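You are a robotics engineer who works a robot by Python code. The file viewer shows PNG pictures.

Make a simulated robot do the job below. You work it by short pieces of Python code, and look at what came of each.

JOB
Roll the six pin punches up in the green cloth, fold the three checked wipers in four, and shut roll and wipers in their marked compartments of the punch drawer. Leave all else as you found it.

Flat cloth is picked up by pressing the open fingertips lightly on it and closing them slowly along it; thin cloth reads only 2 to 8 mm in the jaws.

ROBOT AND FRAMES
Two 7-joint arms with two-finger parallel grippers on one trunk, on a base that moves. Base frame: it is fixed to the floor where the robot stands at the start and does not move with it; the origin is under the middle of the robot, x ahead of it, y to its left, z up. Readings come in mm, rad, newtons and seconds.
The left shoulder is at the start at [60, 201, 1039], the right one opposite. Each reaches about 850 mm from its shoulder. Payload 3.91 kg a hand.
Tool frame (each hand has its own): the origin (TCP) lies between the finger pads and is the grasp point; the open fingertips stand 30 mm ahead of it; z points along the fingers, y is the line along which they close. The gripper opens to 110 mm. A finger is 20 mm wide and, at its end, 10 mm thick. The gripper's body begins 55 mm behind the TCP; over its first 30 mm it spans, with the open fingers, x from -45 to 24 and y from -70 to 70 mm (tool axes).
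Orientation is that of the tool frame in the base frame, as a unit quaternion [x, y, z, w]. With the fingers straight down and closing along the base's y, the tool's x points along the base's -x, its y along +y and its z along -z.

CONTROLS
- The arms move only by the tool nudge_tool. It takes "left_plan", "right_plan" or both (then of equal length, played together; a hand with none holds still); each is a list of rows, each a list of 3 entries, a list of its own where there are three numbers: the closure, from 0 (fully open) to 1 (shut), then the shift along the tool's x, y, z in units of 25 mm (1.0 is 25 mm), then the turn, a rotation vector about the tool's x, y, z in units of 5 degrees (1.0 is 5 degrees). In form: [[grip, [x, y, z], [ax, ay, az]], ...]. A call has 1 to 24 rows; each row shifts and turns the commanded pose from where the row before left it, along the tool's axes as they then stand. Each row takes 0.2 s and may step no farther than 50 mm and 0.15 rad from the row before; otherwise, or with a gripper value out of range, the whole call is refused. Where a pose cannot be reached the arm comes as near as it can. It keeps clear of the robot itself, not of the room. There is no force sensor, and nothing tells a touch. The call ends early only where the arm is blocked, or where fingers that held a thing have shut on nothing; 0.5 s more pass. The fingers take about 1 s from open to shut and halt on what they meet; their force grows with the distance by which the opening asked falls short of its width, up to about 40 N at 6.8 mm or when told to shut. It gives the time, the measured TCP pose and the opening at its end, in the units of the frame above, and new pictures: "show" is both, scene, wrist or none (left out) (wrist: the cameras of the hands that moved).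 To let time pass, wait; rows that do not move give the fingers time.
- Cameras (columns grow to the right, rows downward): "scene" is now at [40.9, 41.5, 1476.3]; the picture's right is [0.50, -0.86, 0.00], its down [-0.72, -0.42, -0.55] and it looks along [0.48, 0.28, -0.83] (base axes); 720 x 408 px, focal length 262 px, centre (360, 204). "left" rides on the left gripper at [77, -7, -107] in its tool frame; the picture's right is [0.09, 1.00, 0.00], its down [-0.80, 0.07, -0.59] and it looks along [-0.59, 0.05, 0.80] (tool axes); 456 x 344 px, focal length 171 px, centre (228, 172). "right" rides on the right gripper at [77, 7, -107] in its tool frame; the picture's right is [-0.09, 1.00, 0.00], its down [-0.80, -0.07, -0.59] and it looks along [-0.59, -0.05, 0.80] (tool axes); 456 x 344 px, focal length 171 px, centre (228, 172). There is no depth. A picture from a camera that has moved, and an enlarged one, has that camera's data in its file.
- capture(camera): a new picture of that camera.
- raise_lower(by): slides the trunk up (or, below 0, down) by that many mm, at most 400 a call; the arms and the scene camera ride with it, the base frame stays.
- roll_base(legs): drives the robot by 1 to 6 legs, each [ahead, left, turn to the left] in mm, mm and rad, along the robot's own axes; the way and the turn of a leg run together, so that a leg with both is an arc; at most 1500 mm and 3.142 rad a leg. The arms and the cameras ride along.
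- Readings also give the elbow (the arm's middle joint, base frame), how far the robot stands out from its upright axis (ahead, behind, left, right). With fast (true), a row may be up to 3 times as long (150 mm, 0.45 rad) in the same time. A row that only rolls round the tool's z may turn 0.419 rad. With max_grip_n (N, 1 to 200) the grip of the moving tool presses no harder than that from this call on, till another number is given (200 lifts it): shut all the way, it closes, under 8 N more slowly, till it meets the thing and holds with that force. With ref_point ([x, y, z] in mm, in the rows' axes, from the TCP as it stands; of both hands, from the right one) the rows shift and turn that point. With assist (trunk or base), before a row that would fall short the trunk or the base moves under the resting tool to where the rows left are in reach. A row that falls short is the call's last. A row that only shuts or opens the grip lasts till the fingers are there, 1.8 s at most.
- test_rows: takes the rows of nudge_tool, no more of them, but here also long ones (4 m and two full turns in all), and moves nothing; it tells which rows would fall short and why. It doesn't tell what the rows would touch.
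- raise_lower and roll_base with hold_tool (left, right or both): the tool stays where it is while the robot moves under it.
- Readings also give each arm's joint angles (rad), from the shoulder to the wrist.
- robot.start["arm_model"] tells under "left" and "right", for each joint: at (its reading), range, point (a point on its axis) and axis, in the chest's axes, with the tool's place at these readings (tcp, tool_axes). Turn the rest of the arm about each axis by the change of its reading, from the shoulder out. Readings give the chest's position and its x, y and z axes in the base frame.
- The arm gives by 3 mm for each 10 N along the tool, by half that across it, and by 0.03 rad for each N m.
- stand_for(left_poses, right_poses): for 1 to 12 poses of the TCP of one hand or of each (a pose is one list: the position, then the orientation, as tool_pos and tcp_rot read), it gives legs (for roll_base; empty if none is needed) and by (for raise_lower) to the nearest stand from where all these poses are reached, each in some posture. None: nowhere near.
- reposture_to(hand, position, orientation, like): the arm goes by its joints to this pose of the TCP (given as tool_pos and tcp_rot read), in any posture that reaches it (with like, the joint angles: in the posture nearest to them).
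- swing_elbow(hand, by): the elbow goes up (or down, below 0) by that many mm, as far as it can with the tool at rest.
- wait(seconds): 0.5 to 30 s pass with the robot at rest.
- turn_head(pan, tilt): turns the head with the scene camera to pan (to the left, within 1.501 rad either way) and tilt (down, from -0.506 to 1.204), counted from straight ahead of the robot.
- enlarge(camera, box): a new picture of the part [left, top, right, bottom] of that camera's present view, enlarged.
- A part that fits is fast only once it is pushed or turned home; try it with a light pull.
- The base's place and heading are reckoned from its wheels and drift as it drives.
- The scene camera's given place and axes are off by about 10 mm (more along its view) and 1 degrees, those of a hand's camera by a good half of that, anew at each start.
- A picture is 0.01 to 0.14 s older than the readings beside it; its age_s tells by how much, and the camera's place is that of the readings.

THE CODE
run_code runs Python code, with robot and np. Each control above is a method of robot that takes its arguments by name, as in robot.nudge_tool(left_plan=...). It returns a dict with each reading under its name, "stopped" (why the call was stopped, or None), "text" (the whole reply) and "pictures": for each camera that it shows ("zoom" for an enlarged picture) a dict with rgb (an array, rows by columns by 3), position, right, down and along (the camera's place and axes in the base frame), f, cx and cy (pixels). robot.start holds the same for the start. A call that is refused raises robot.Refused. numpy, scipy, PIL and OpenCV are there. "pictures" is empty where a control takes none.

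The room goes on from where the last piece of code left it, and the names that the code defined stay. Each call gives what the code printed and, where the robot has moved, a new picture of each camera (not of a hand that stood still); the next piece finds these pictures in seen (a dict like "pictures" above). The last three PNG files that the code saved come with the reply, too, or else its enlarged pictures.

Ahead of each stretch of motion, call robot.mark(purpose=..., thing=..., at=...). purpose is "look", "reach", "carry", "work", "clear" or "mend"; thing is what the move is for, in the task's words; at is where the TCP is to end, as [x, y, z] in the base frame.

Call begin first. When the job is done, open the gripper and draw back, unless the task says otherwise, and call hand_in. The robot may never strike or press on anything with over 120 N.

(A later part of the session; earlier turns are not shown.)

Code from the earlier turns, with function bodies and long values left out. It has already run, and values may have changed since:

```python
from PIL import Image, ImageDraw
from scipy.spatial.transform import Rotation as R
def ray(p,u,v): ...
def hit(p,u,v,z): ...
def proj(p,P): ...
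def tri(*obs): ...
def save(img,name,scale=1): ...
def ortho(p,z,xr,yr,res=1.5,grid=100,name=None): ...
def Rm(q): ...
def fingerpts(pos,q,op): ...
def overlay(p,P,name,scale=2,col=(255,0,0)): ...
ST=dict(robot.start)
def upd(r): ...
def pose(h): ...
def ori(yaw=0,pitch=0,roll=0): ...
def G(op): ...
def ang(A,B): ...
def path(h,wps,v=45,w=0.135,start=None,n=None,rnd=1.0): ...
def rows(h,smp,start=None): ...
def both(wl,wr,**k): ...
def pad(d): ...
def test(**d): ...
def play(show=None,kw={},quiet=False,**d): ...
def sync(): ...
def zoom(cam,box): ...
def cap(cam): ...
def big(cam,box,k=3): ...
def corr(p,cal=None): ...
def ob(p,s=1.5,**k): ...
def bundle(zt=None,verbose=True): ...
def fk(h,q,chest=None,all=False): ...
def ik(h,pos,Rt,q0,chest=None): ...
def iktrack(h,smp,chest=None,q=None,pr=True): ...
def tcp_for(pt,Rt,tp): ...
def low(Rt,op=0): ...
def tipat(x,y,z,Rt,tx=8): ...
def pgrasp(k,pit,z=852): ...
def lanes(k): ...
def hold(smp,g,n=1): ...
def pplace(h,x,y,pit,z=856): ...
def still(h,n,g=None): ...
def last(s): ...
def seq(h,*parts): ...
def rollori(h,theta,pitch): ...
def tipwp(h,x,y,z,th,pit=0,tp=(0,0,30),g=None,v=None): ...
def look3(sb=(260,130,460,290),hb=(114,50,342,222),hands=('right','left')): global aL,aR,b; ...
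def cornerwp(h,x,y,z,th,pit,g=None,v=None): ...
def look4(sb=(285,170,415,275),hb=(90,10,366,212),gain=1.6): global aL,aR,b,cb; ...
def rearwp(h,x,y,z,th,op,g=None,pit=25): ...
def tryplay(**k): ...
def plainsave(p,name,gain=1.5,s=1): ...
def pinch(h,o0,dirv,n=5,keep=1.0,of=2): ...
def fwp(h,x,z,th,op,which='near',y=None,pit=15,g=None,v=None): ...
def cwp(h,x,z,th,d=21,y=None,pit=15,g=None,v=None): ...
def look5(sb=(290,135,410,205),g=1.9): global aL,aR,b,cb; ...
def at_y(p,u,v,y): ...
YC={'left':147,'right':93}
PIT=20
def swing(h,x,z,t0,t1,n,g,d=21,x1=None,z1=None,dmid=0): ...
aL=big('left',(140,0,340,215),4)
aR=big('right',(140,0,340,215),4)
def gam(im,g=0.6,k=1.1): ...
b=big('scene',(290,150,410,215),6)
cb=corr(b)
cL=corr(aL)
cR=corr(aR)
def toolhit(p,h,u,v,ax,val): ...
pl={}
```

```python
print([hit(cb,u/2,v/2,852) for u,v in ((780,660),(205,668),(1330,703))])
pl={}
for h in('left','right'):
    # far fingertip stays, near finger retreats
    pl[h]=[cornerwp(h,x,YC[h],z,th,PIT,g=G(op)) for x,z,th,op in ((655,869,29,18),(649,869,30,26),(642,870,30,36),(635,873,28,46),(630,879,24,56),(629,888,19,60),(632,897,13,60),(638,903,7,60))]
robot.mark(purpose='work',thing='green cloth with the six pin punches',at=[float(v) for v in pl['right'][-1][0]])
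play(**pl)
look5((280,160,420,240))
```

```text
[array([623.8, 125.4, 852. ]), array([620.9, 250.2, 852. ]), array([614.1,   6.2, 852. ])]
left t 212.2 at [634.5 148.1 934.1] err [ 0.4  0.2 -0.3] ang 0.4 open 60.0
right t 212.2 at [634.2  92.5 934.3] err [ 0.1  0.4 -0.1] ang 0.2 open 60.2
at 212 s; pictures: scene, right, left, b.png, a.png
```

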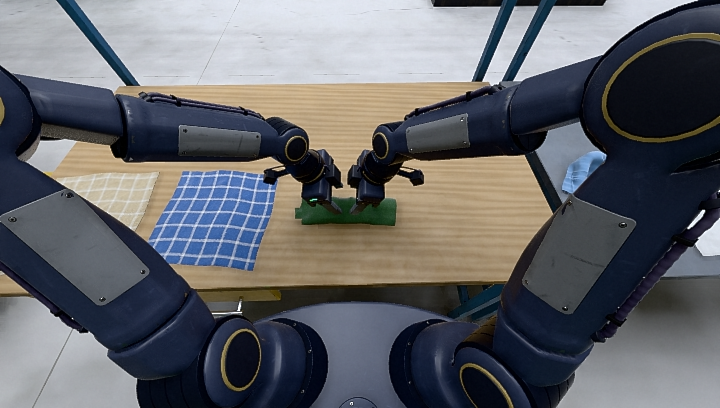

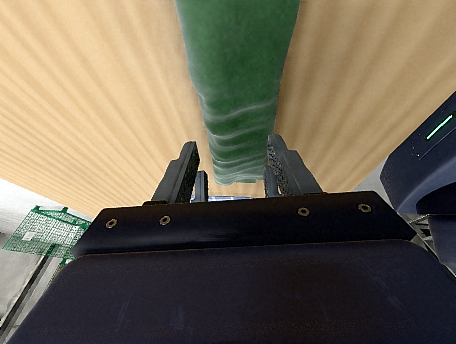

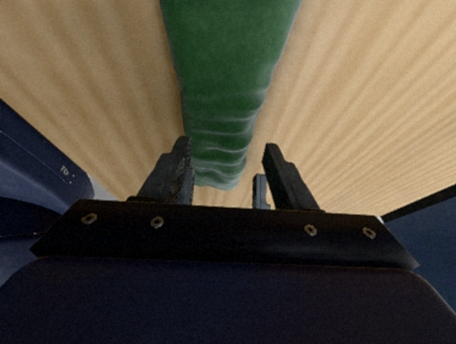

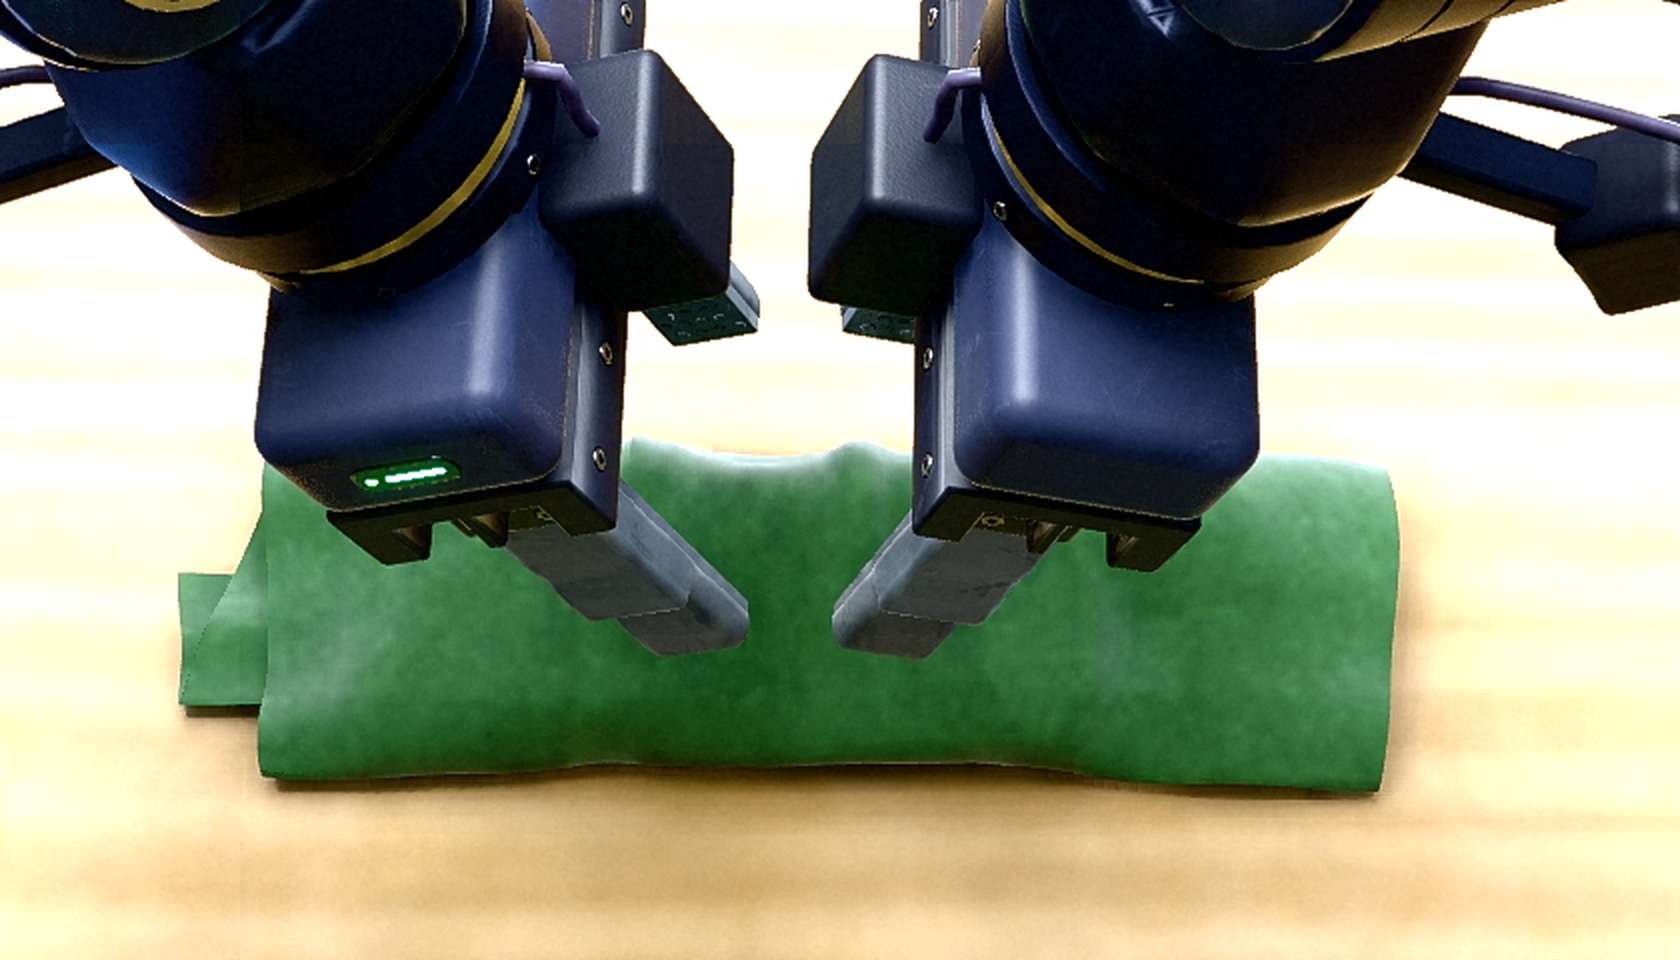

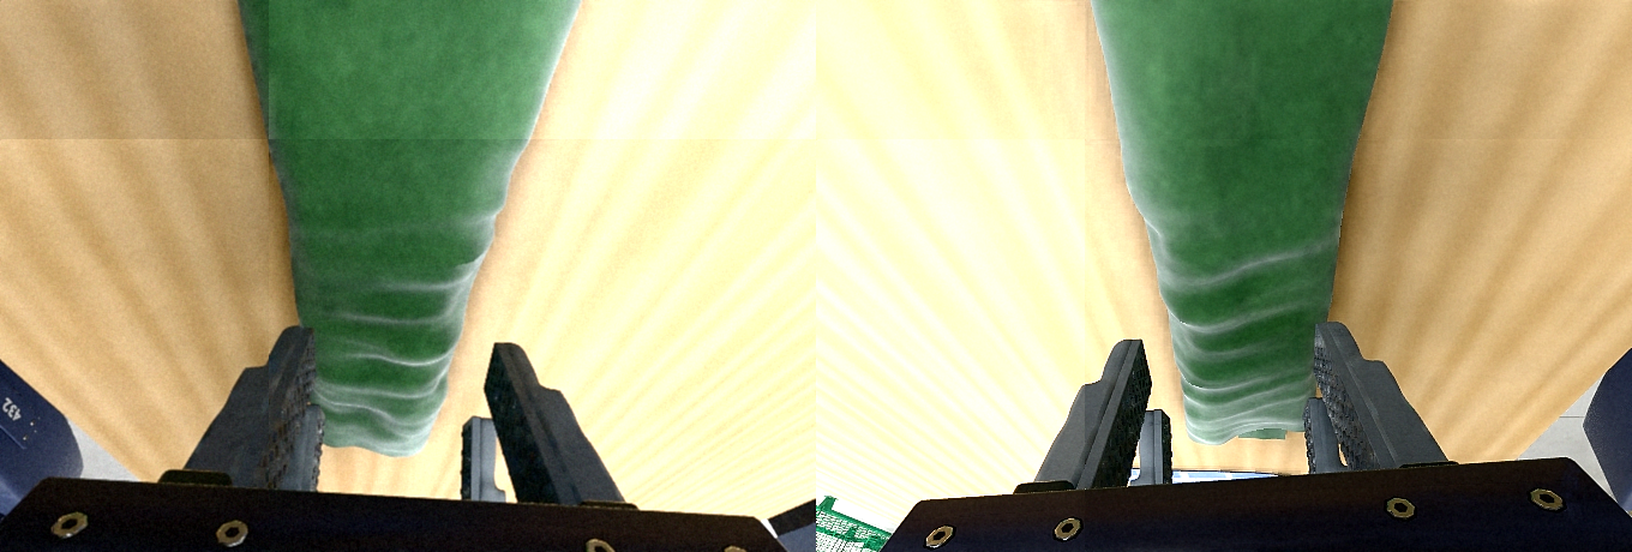

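```python
for nm,(u,v),z in (('front',(790,765),858),('back',(790,458),866),('FL',(262,775),858),('FR',(1380,790),858),('BR',(1388,465),866),('hem',(182,706),853),('hem2',(180,574),852)):
    print(nm,hit(cb,u/2,v/2,z))
cL=corr(aL);cR=corr(aR)
for u,v in ((285,200),(505,200)):
    print('L',[hit(cL,u/1.2,v/1.2,z) for z in(855,865,875)])
for u,v in ((1342,200),(1135,200)):
    print('R',[hit(cR,(u-816)/1.2,v/1.2,z) for z in(855,865,875)])
s=big('scene',(0,100,420,320),4);cs=corr(s)
o=ortho(cs,851,(400,1100),(-50,1000),0.8,grid=50,name='o.png')
plainsave(s,'s.png',1.3)
```

```text
front [595.2 122.3 858. ]
back [667.6 124.4 866. ]
FL [591.9 233.3 858. ]
FR [590.2  -2.  858. ]
BR [666.9  -7.9 866. ]
hem [611.1 253.8 853. ]
hem2 [644.9 259.1 852. ]
L [array([599.1, 166. , 855. ]), array([600.6, 171.6, 865. ]), array([602.1, 177.2, 875. ])]
L [array([679.2, 168.7, 855. ]), array([675.2, 174.1, 865. ]), array([671.3, 179.6, 875. ])]
R [array([599.5,  75.6, 855. ]), array([601.1,  69.9, 865. ]), array([602.7,  64.2, 875. ])]
R [array([678.1,  72.4, 855. ]), array([674.6,  67. , 865. ]), array([671. ,  61.5, 875. ])]
at 212 s; pictures: o.png, s.png
```

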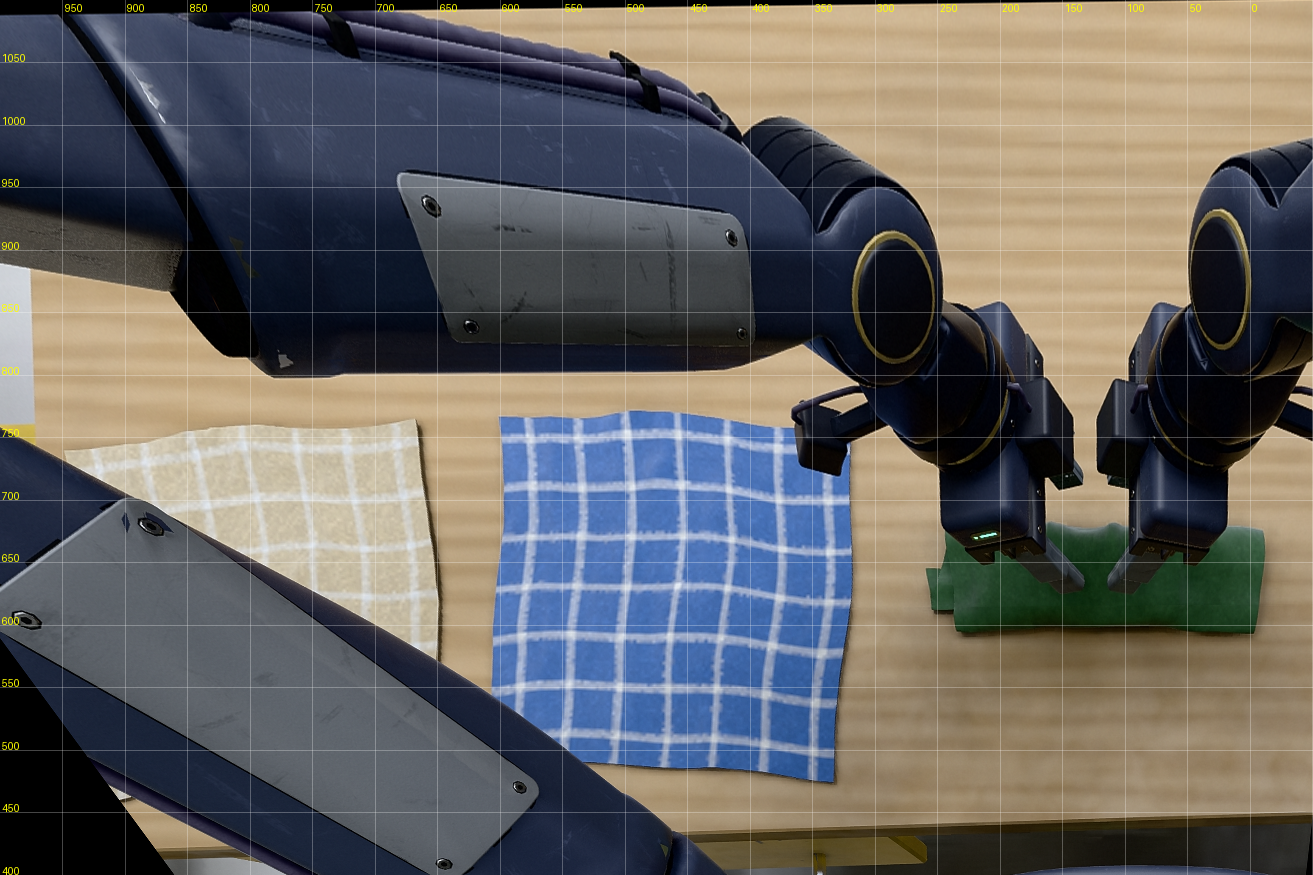

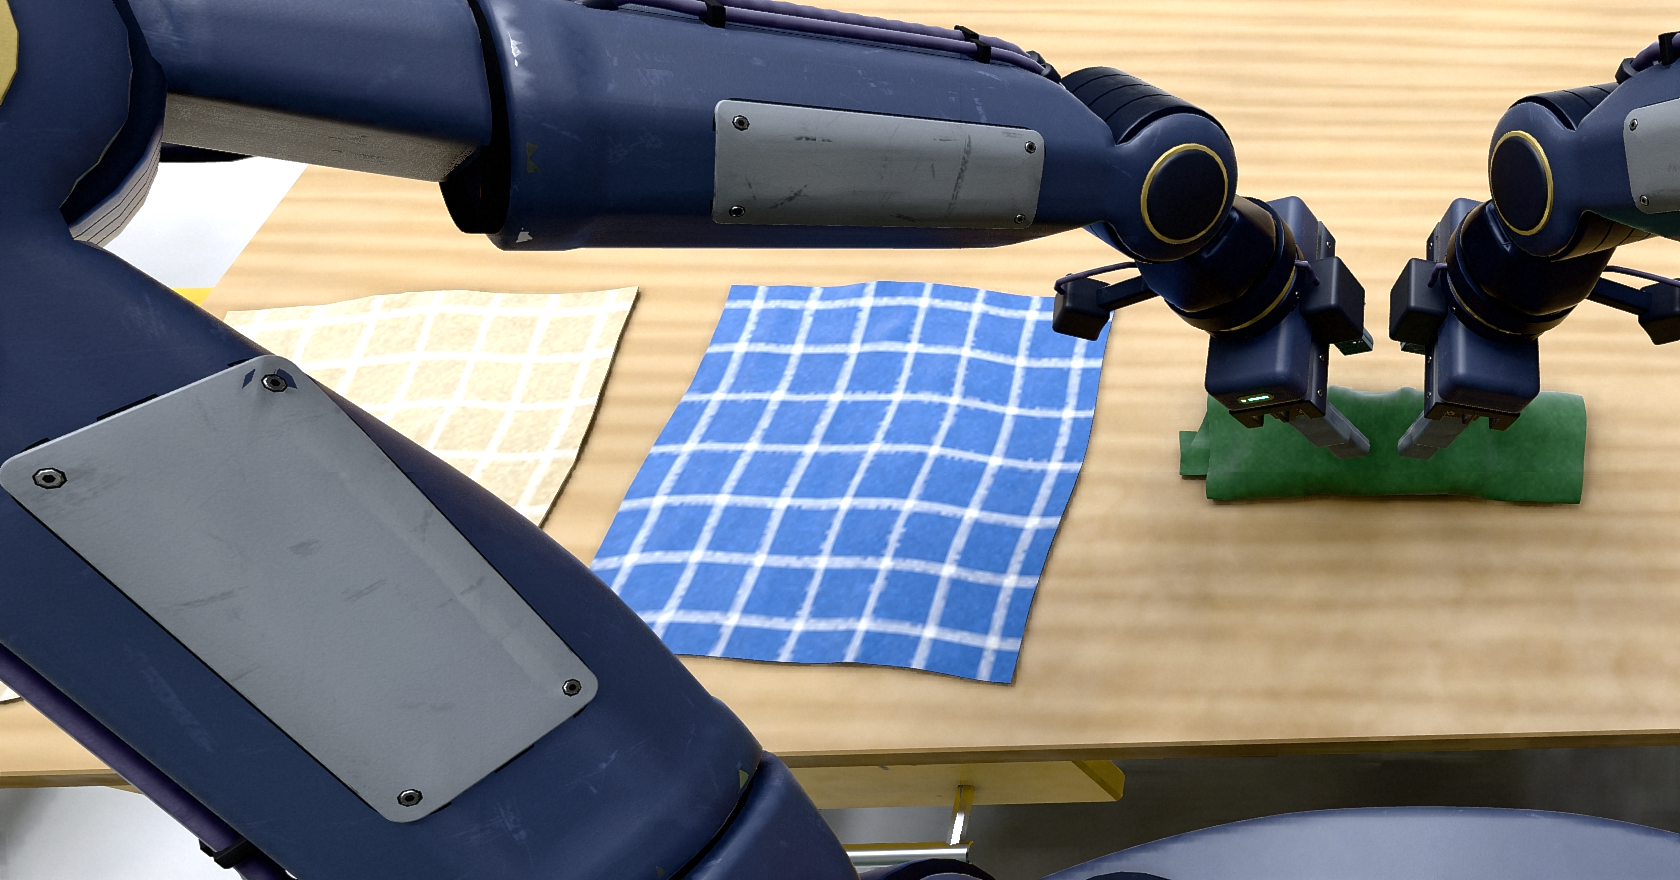

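```python
s=big('scene',(0,0,180,408),3);cs=corr(s)
plainsave(s,'s.png',1.3)
s0=robot.start['pictures']['scene']
plainsave(s0,'s0.png',1.3,2)
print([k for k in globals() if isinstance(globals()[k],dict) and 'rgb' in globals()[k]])
for u,v in ((30,190),(0,245),(5,170),(130,80),(85,10)):
    print(u,v,[hit(cs,u*3,v*3,z) for z in (0,300,850)])
```

```text
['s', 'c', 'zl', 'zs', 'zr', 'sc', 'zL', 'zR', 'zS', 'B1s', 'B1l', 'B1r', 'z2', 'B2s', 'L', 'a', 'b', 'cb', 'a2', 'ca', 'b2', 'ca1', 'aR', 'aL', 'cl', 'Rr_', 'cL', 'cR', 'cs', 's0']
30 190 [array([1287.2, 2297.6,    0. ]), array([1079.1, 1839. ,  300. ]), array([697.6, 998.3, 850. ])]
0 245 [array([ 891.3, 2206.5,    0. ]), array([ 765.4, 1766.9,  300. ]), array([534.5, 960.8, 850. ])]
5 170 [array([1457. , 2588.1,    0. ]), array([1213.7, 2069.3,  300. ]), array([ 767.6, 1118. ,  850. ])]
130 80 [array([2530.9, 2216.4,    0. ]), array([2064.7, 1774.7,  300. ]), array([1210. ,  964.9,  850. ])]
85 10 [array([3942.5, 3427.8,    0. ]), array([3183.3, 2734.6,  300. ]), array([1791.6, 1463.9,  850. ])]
at 212 s; pictures: s.png, s0.png
```

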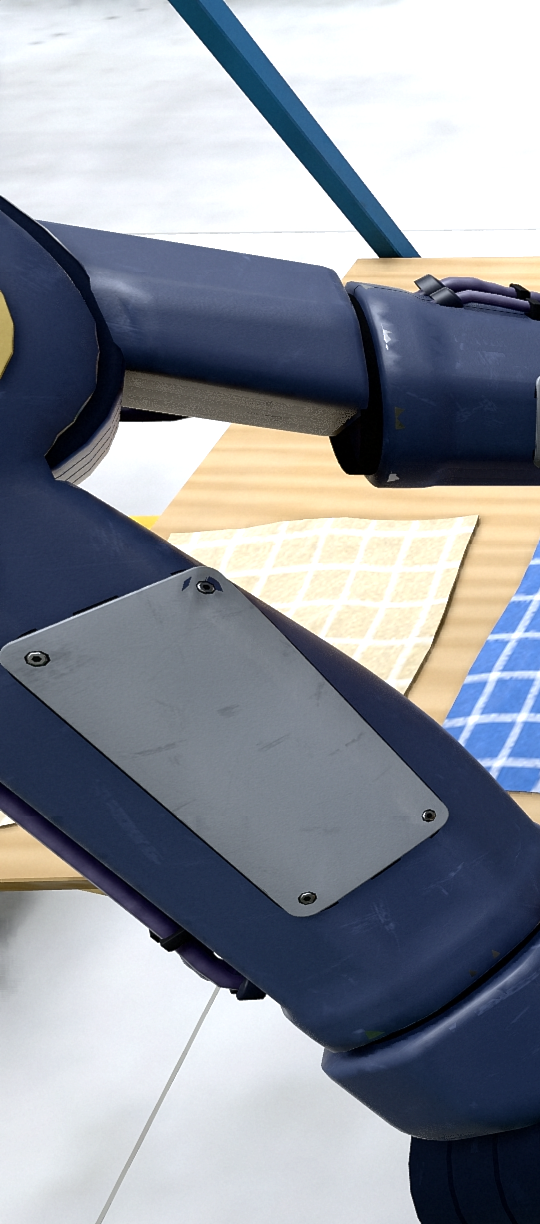

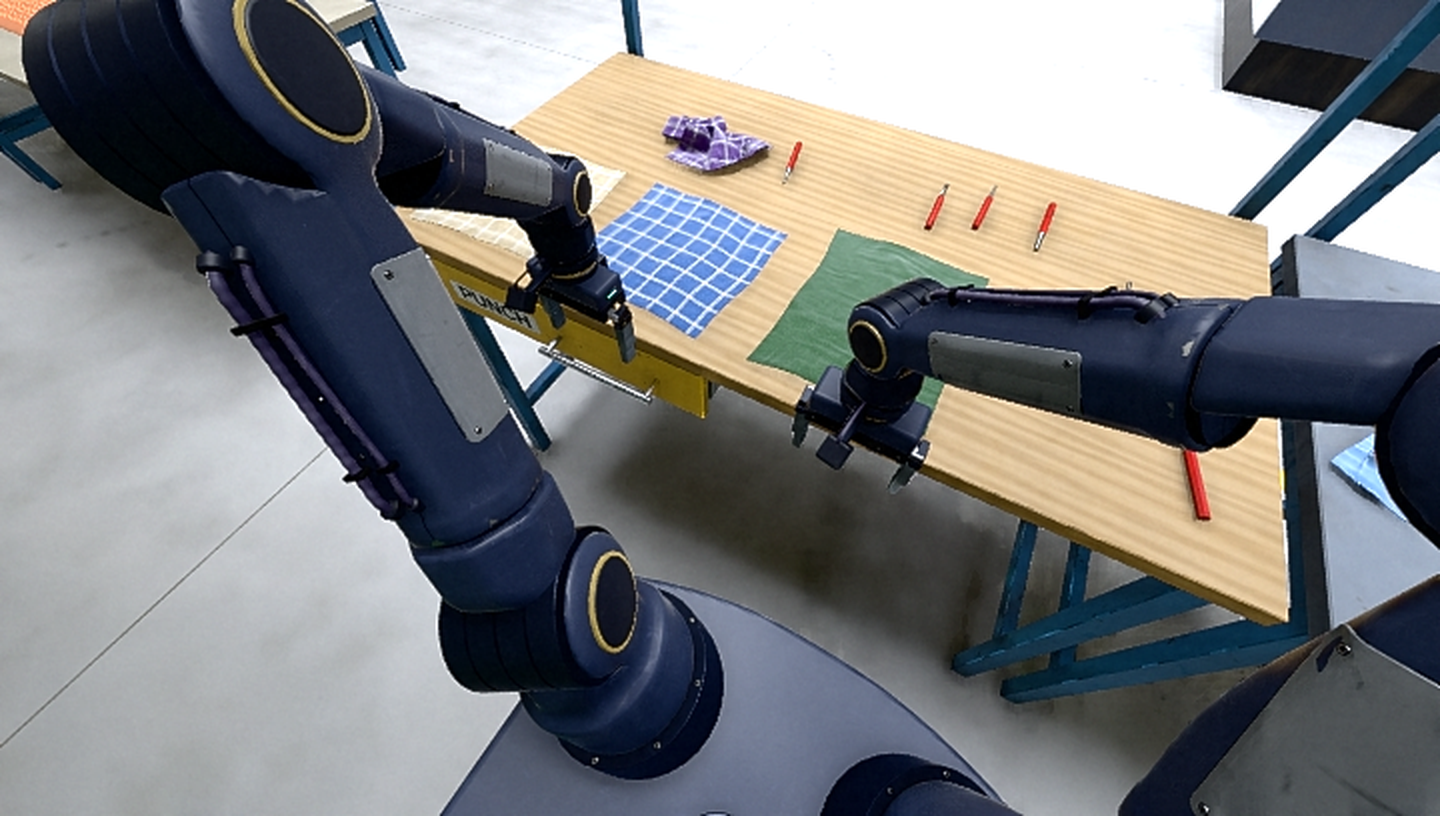

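```python
s0=dict(robot.start['pictures']['scene']);s0['cam']='scene';c0=corr(s0)
for u,v in ((543,450),(550,443),(533,443),(960,673),(1005,700)):
    print(u,v,hit(c0,u/2,v/2,0))
print(robot.start.get('stands out'))
base=np.array(ST['robot x, y, heading'][:2]+[0])
def rel(p,stand): return np.array(p,float)-np.array([stand[0],stand[1],0])+base
def R1(yaw,lean,pit=0):
    """closing along y (turned by yaw); lean>0: body leans to +y"""
    return R.from_euler('z',yaw,degrees=True).as_matrix()@R.from_euler('x',-lean,degrees=True).as_matrix()@ori(0,pit)
print(R1(0,30)[:,2])
def fold1(stand,near,far,hn,hf,y0,y1,sgn):
    d={}
    for h,p in ((hn,near),(hf,far)):
        P=[((p[0],p[1],950),0),((p[0],p[1],879),0),((p[0],y0,1040),0),((p[0],(y0+y1)/2,950),15*sgn),((p[0],y1+15*sgn,882),35*sgn),((p[0],y1+50*sgn,930),25*sgn)]
        d[h]=[(rel(q,stand),R1(0,l),0.7) for q,l in P]
    return d
for nm,d in (('beige',fold1((150,760),(482,785),(742,806),'right','left',760,920,1)),
             ('beige far=right',fold1((150,760),(482,785),(742,806),'left','right',760,920,1)),
             ('beige right',fold1((150,660),(482,785),(742,806),'right','left',800,640,-1)),
             ('blue',fold1((150,540),(498,471),(757,460),'left','right',460,300,-1)),
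             ('blue left',fold1((150,620),(498,471),(757,460),'left','right',460,620,1))):
    print(nm);test(**d)
```

```text
543 450 [456.  916.8   0. ]
550 443 [486.6 914.4   0. ]
533 443 [459.4 960.7   0. ]
960 673 [ 493.8 -394.4    0. ]
1005 700 [ 490.7 -505.7    0. ]
[430.0, 290.0, 510.0, 300.0]
[ 0.  -0.5 -0.9]
beige
6 rows; every row is in reach
beige far=right
6 rows; left hand would fall short: row 3 (row 3: the arm would meet the other arm; short by 55.0 mm and 0.0 rad; another posture of the arm reaches the last pose; with assist the robot looks for a place from which the rows are in reach)
right hand would fall short: row 5, 6 (row 5: joint 4 at its end (1 is at the shoulder); short by 92.0 mm and 0.262 rad; no clear posture reaches the last pose from here; it does with the base 300.0 mm ahead and 0.0 to the left; with assist the robot looks for a place from which the rows are in reach)
beige right
6 rows; every row is in reach
blue
6 rows; left hand would fall short: row 3, 4, 6 (row 3: the arm would meet the other arm; short by 77.0 mm and 0.0 rad; the last pose is in reach with the trunk moved by 50.0 mm; with assist the robot looks for a place from which the rows are in reach)
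blue left
6 rows; left hand would fall short: row 3, 4 (row 3: the arm would meet the other arm; short by 76.0 mm and 0.0 rad; another posture of the arm reaches the last pose; with assist the robot looks for a place from which the rows are in reach)
at 212 s; pictures: scene
```

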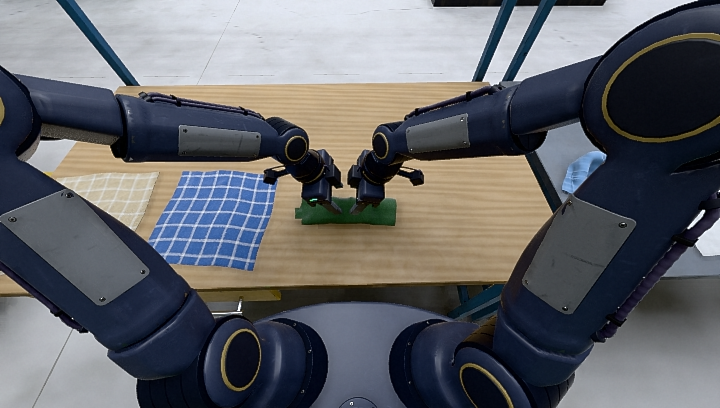

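```python
stand=(135,700)
wl=[((720,190,968),ori(-65,12),G(50)),(rel((740,808,965),stand),ori(4.6),G(38))]
wr=[((592,70,965),ori(62,12),G(50)),(rel((482,788,965),stand),ori(4.6),G(38))]
d=both(wl,wr)
r=test(**d)
for h in d: iktrack(h,d[h])
```

```text
14 rows; every row is in reach
left q [-0.23, 0.92, 0.03, 1.02, -0.37, 1.3, 0.44] err 0.0 margin 0.67 elbow [ 548.1  300.3 1252. ]
right q [-1.2, 0.77, -0.51, 1.71, 0.12, 0.99, 0.61] err 0.0 margin 0.63 elbow [ 371.6    7.5 1342.5]
at 212 s; pictures: scene
```

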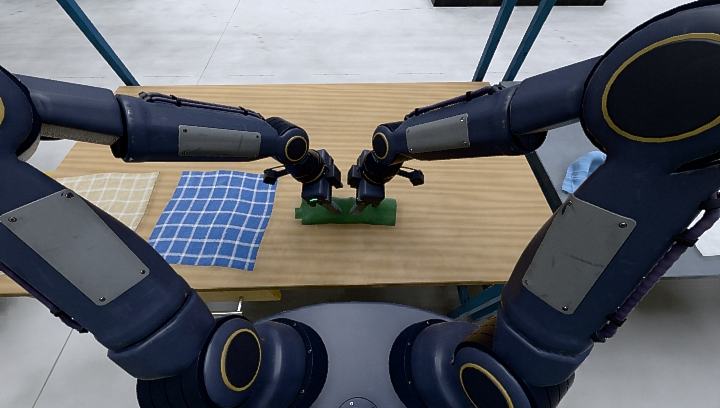

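```python
robot.mark(purpose='clear',thing='green cloth roll',at=[float(v) for v in d['right'][-1][0]])
play(**d)
robot.mark(purpose='reach',thing='beige checked wiper',at=[482.,788.,965.])
r=upd(robot.roll_base(legs=[[-75,140,0],[-14,474,0]]));print(r['text']);sync()
```

```text
left t 215.7 at [829.7 193.8 965.6] err [0.1 0.2 0.6] ang 0.2 open 39.0
right t 215.7 at [571.9 174.6 965.5] err [0.3 1.  0.5] ang 0.3 open 37.2
time: 219.8
left_tool_pos: [741.7, 795.3, 965.6]
left_tcp_rot: [-0.036, 0.999, 0.0, 0.001]
left_opening: 39.0
left_joint angles: [-0.244, 0.916, 0.002, 1.028, -0.356, 1.3, 0.435]
left_elbow: [458.0, 901.0, 1255.0]
right_tool_pos: [483.4, 776.8, 965.1]
right_tcp_rot: [-0.038, 0.999, 0.001, -0.002]
right_opening: 37.2
right_joint angles: [-1.206, 0.764, -0.52, 1.717, 0.126, 0.986, 0.607]
right_elbow: [280.0, 611.0, 1343.0]
trunk travel left (down, up): [-483.0, 107.0]
robot x, y, heading: [137.9, 688.5, -0.003]
stands out: [650.0, 290.0, 290.0, 290.0]
chest position: [139.1, 691.4, 1039.0]
chest axes: [[1.0, -0.0024, -0.0021], [0.0024, 1.0, -0.0007], [0.0021, 0.0007, 1.0]]
head pan, tilt: [0.002, 1.0]
at 220 s; pictures: scene, right, left
```

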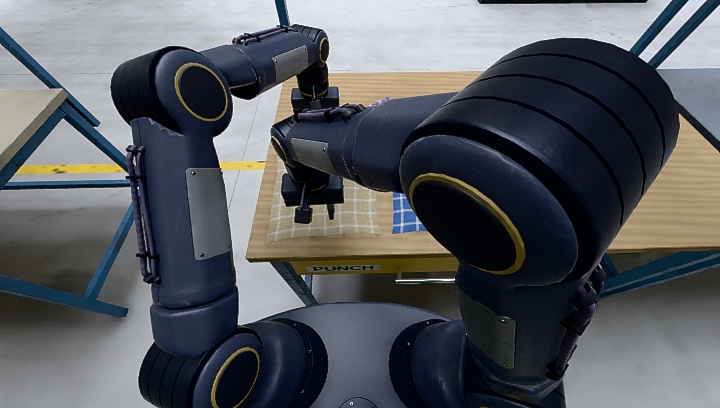

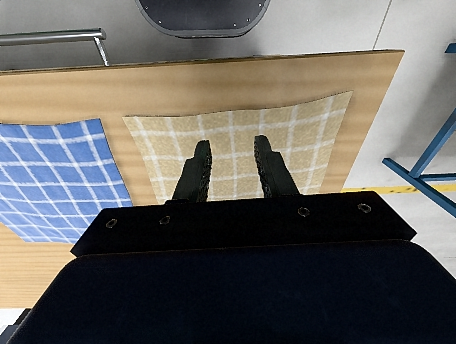

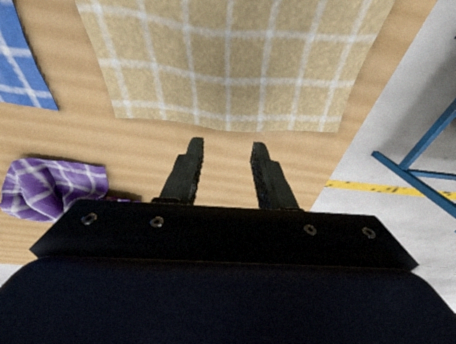

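```python
aL=big('left',(0,0,456,220),2);aR=big('right',(0,0,456,220),2);cL=corr(aL);cR=corr(aR)
s=big('scene',(230,130,440,280),4);cs=corr(s)
def og(p,xr,yr,res=0.4,grid=20,name='o.png',gain=1.4,z=851):
    q=dict(p);q['rgb']=(p['rgb']*gain).clip(0,255).astype(np.uint8)
    return ortho(q,z,xr,yr,res,grid=grid,name=name)
og(cL,(640,800),(580,980),0.3,name='o1.png')
og(cR,(400,560),(580,980),0.3,name='o2.png')
og(cs,(400,800),(580,980),0.4,name='o3.png')
```

```text
at 220 s; pictures: o1.png, o2.png, o3.png
```

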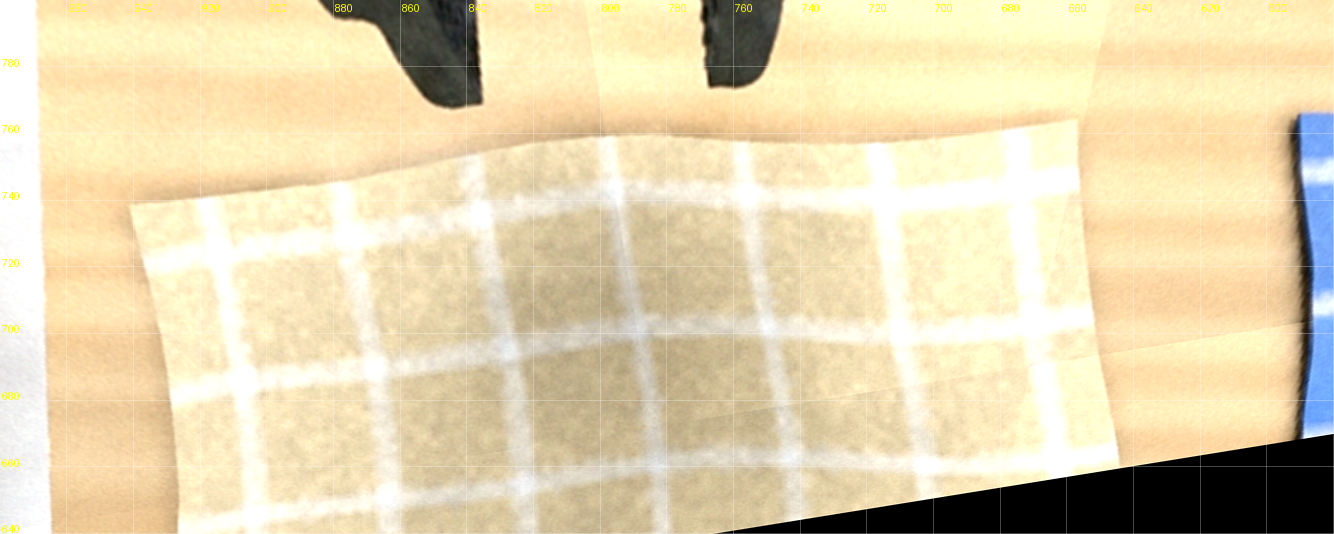

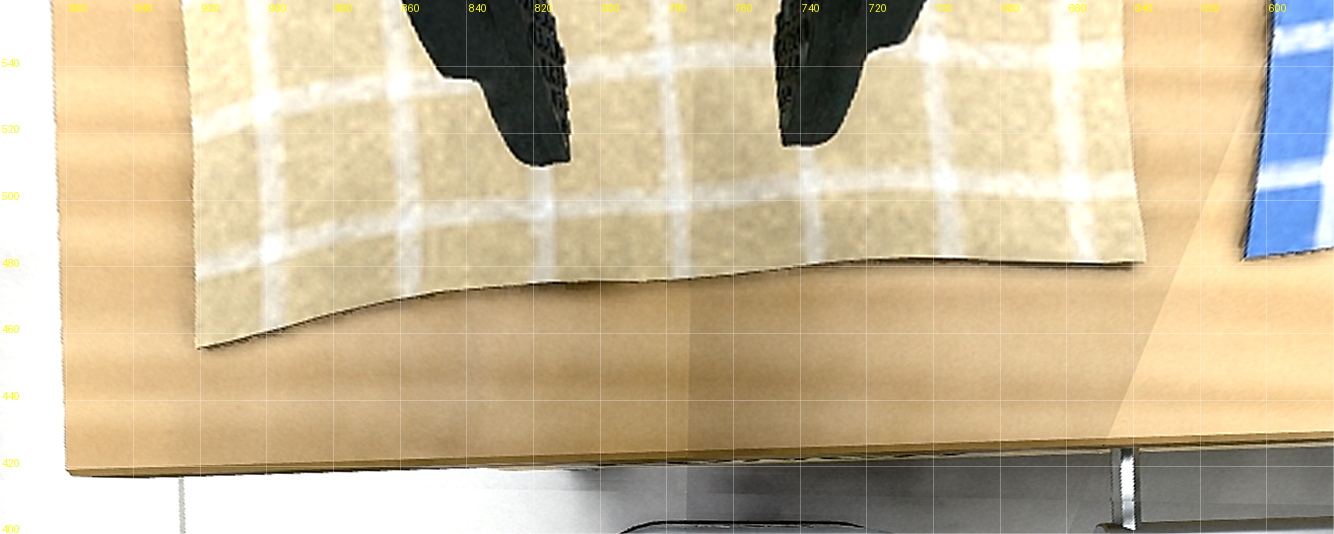

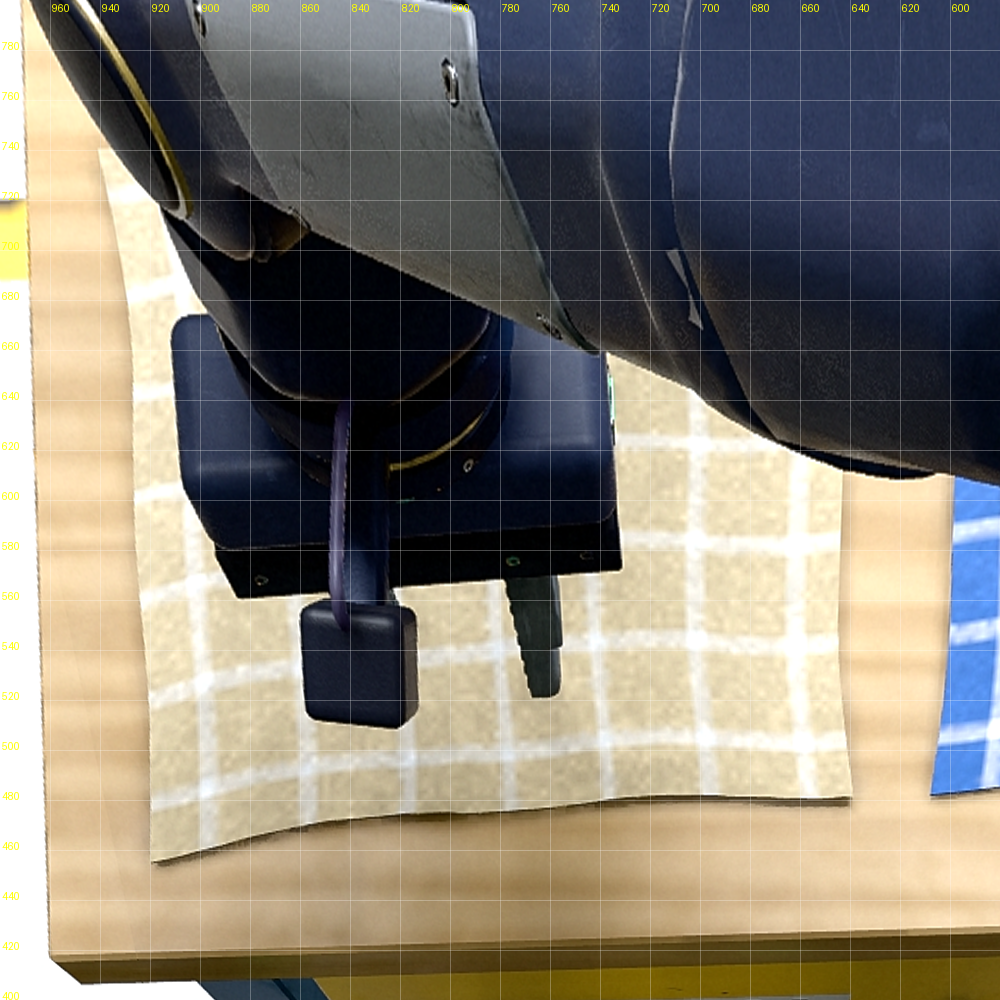

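```python
def descend(h,p,Rt,op,via=None,zt=848.3):
    z=zt-low(Rt,op)
    w=(via or [])+[((p[0],p[1],z+22),Rt,G(op),40),((p[0],p[1],z+5),Rt,G(op),14),((p[0],p[1],z),Rt,G(op),5)]
    return w
def closing(smp,o0,n=7):
    p,Rt,_=smp[-1]
    return smp+[(p,Rt,G(o)) for o in list(np.linspace(o0,0,n+1)[1:])+[0]]
PN=np.array([488.5,784]);PF=np.array([746.5,802]);Rt=ori(4)
d=both(descend('left',PF,Rt,38),descend('right',PN,Rt,38))
d={h:closing(s,38) for h,s in d.items()}
robot.mark(purpose='reach',thing='beige checked wiper',at=[float(v) for v in d['right'][-1][0]])
play(**d)
def lookh(box=(60,0,400,230),g=1.3):
    global aL,aR,cL,cR
    aL=big('left',box,2);aR=big('right',box,2);cL=corr(aL);cR=corr(aR)
    save((np.hstack([aL['rgb'],aR['rgb']])*g).clip(0,255),'a.png',1.2)
lookh()
```

```text
left t 224.6 at [747.  801.2 881.5] err [ 0.5 -0.8  3.2] ang 0.3 open 2.2
right t 224.6 at [489.  783.7 881.6] err [ 0.5 -0.3  3.3] ang 0.4 open 2.2
at 225 s; pictures: scene, right, left, a.png
```

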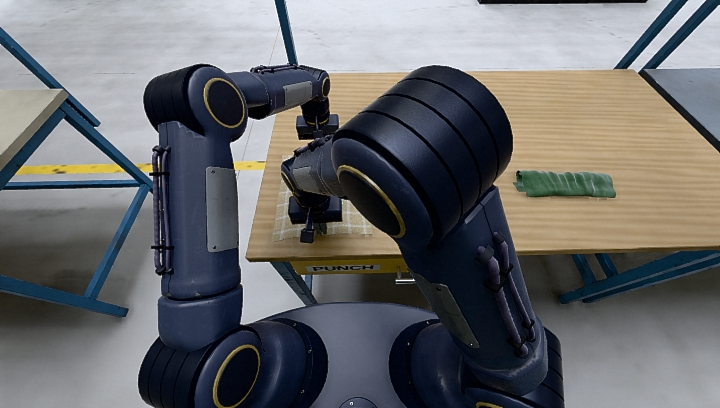

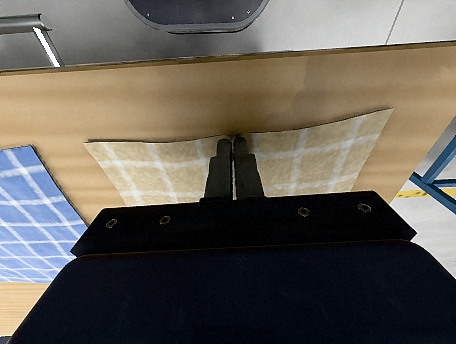

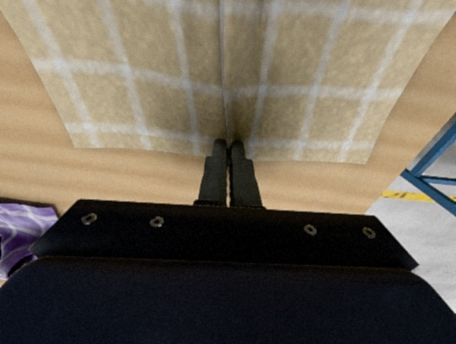

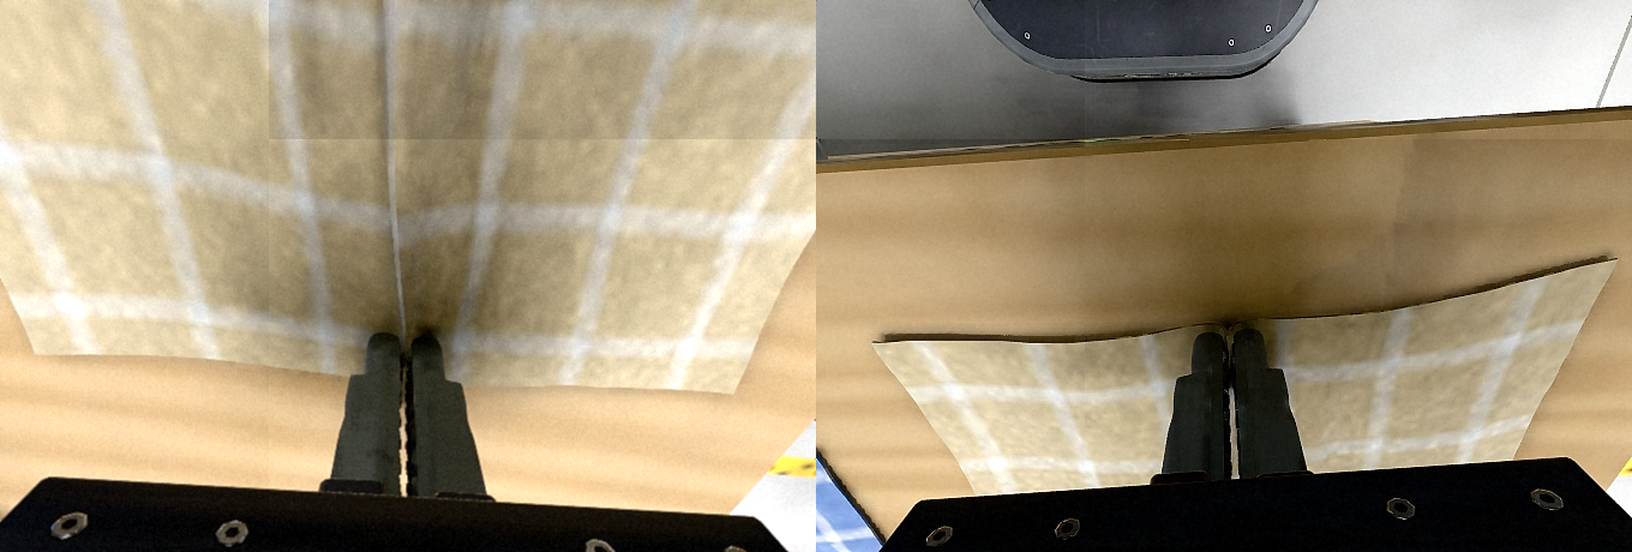

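```python
def pairpath(K,span,hn,hf,v=36,w=0.12):
    """K: (x,y,ztip,yaw,lean,grip) of the midpoint between the two fingertips; hands one behind the other"""
    W={hn:[],hf:[]}
    for k in K:
        x,y,z,yaw,lean,g=k[:6];e=np.array([np.cos(np.radians(yaw)),np.sin(np.radians(yaw)),0]);Rt=R1(yaw,lean)
        for h,sg in((hn,-1),(hf,1)):
            W[h].append((tcp_for(np.array([x,y,z])+sg*e*span/2,Rt,(0,0,30)),Rt,g)+tuple(k[6:]))
    return both(W['left'],W['right'],v=v,w=w)
span=float(np.linalg.norm(PF-PN));xm=617.5
K=[(xm,793,862,4,0,1.,14),(xm,800,905,3.5,0,1.),(xm,815,962,2,0,1.),(xm,820,990,0,0,1.),(xm,790,978,0,-3,1.,28),(xm,760,962,0,-8,1.,28),(xm,720,925,0,-18,1.,30),(xm,680,886,0,-28,1.,30),(xm,650,863,0,-36,1.,26),(xm,641,859,0,-38,1.,12)]
d=pairpath(K,span,'right','left')
test(**d)
```

```text
15 rows; left hand would fall short: row 13, 14, 15 (row 13: joint 4 at its end (1 is at the shoulder); short by 9.0 mm and 0.035 rad; no clear posture reaches the last pose from here; it does with the base 0.0 mm ahead and -200.0 to the left; with assist the robot looks for a place from which the rows are in reach)
at 225 s; pictures: scene
```

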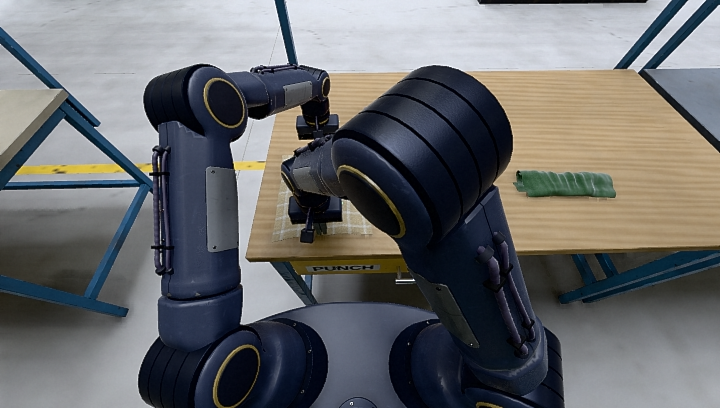

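```python
def laydown(x0,y0,yaw0,xm,yend,sg,g_open=G(14)):
    """sg=-1: laid toward -y"""
    ya=yend-sg*179
    K=[(x0,y0,862,yaw0,0,1.,14),(x0*.8+xm*.2,y0*.8+ya*.2,905,yaw0*.85,0,1.),(x0*.3+xm*.7,y0*.3+ya*.7,962,yaw0*.4,0,1.),(xm,ya,990,0,0,1.)]
    for s,z,l,v in ((30,978,3,28),(60,962,8,28),(100,925,18,30),(140,886,28,30),(170,863,36,26),(179,859,38,12)):
        K.append((xm,ya+sg*s,z,0,sg*l,1.,v))
    K2=[(xm,yend+sg*1,861,0,sg*38,G(8),2),(xm,yend+sg*8,863,0,sg*38,g_open,8),(xm,yend+sg*24,868,0,sg*35,G(20),14),(xm,yend+sg*36,900,0,sg*24,G(30),30),(xm,yend+sg*20,935,0,sg*10,G(38),30)]
    return K,K2
K,K2=laydown(617.5,793,4,607,702,-1)
d=pairpath(K+K2,span,'right','left')
test(**d)
for h in d: print([round(s[2],2) for s in d[h]]); break
```

```text
23 rows; every row is in reach
[1.0, 1.0, 1.0, 1.0, 1.0, 1.0, 1.0, 1.0, 1.0, 1.0, 1.0, 1.0, 1.0, 1.0, 0.99, 0.93, 0.87, 0.83, 0.77, 0.72, 0.69, 0.65, 0.65]
at 225 s; pictures: scene
```

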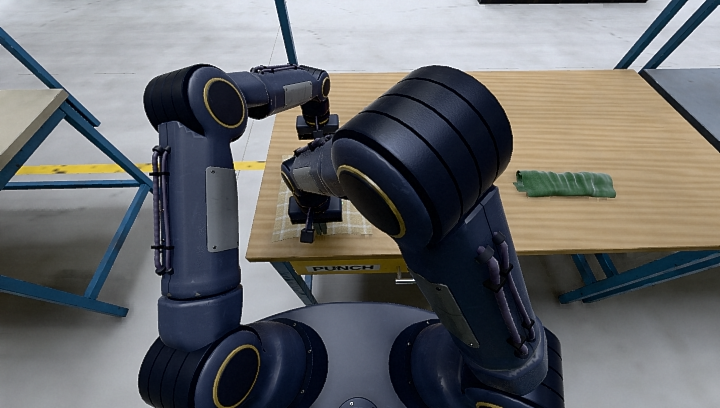

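```python
d=pairpath(K,span,'right','left')
robot.mark(purpose='work',thing='beige checked wiper',at=[float(v) for v in d['right'][-1][0]])
play(**d)
lookh((0,0,456,230))
s=big('scene',(230,130,440,280),4);cs=corr(s);og(cs,(400,800),(580,980),0.4,name='o3.png')
```

```text
left t 229.5 at [736.4 683.8 882.7] err [0.1 0.3 0.1] ang 0.2 open 2.2
right t 229.5 at [477.6 682.6 882.3] err [-0.1 -0.9 -0.3] ang 0.3 open 2.2
at 230 s; pictures: scene, right, left, o3.png
```

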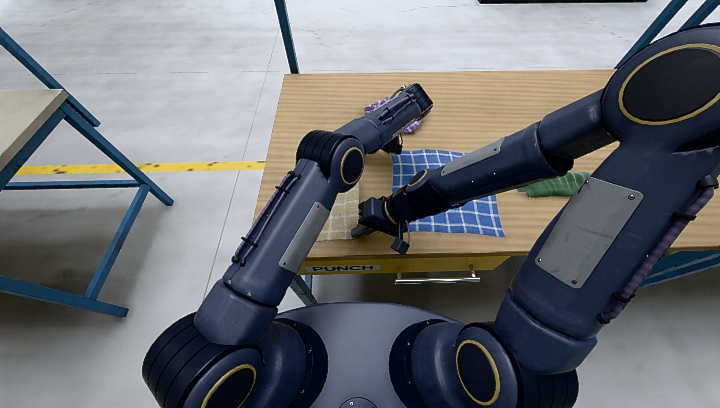

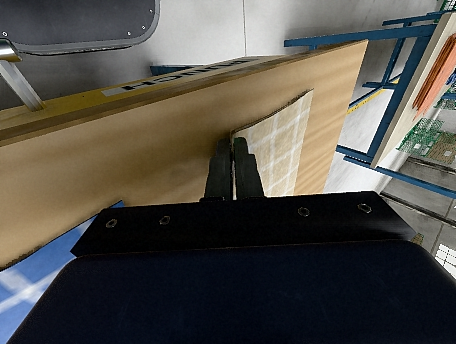

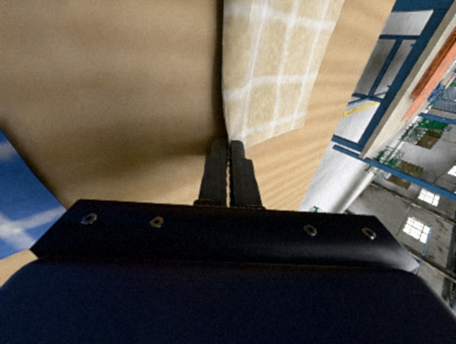

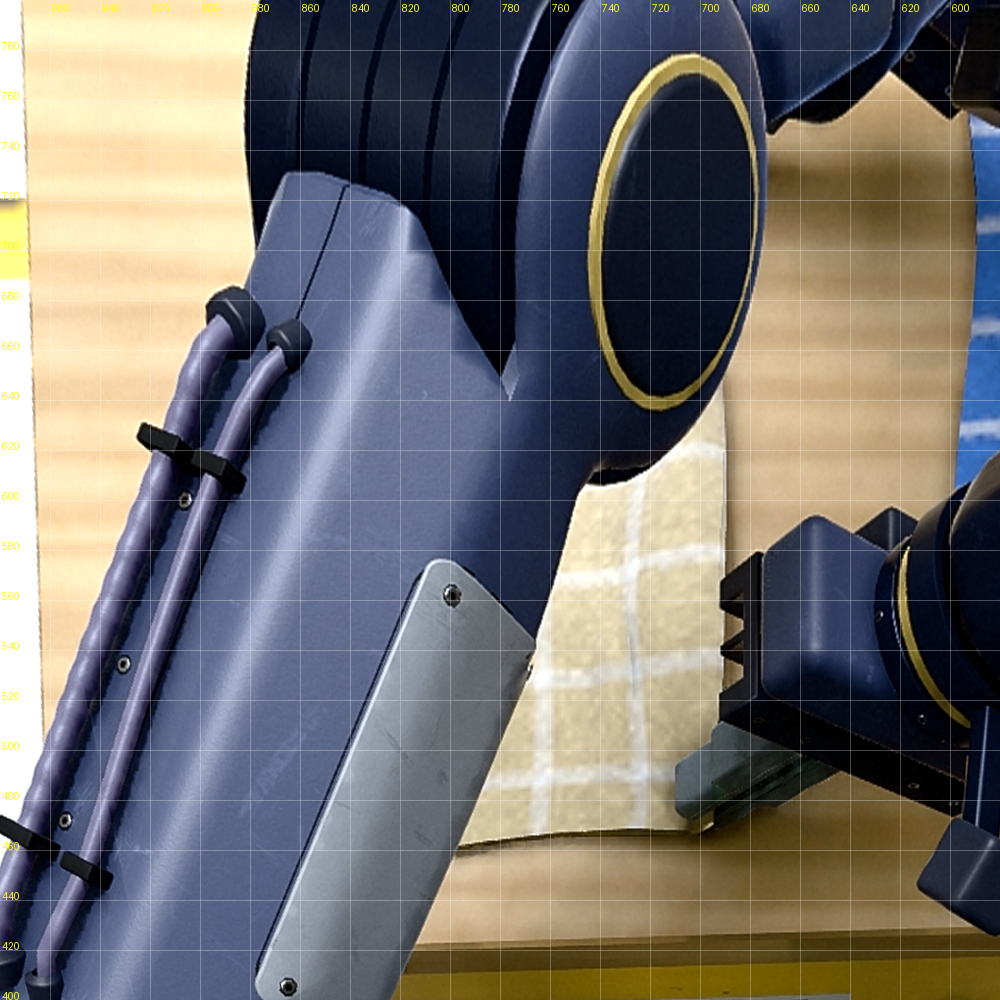

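```python
d1=pairpath(K2[:4],span,'right','left')
def cont(d,wl,wr,**k):
    st={h:d[h][-1] for h in d}
    n=max(len(path('left',wl,start=st['left'],**k)),len(path('right',wr,start=st['right'],**k)))
    return dict(left=d['left']+path('left',wl,start=st['left'],n=n,**k),right=d['right']+path('right',wr,start=st['right'],n=n,**k))
wl=[((720,770,965),R1(-30,-5),G(38)),((660,825,965),ori(-65,3),G(38)),((603,822,950),rollori('left',0,4),G(38))]
wr=[((480,660,960),R1(28,-8),G(38)),((530,672,965),ori(62,3),G(38)),((603,696,950),rollori('right',0,4),G(38))]
d=cont(d1,wl,wr)
test(**d)
```

```text
20 rows; every row is in reach
at 230 s; pictures: scene
```

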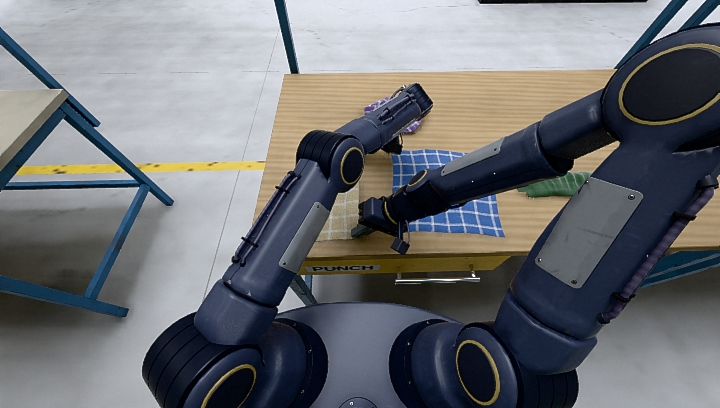

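```python
n1=len(d1['left'])
robot.mark(purpose='reach',thing='beige checked wiper',at=[float(v) for v in d['right'][-1][0]])
play(**d)
lookh((0,0,456,230))
s=big('scene',(250,130,410,260),5);cs=corr(s);og(cs,(420,780),(640,900),0.3,name='o3.png',gain=1.2)
a1=og(cL,(440,770),(660,880),0.3,name='o1.png',gain=1.3);a2=og(cR,(440,770),(660,880),0.3,name='o2.png',gain=1.3)
save(np.hstack([np.array(Image.open('o1.png')),np.array(Image.open('o2.png'))]),'o12.png');os_=None
import os
os.remove('o1.png');os.remove('o2.png')
```

```text
left t 235.3 at [602.7 822.6 950.2] err [-0.3  0.6  0.2] ang 0.1 open 38.5
right t 235.3 at [602.7 695.1 950.2] err [-0.3 -0.9  0.2] ang 0.2 open 38.8
at 235 s; pictures: scene, right, left, o3.png, o12.png
```

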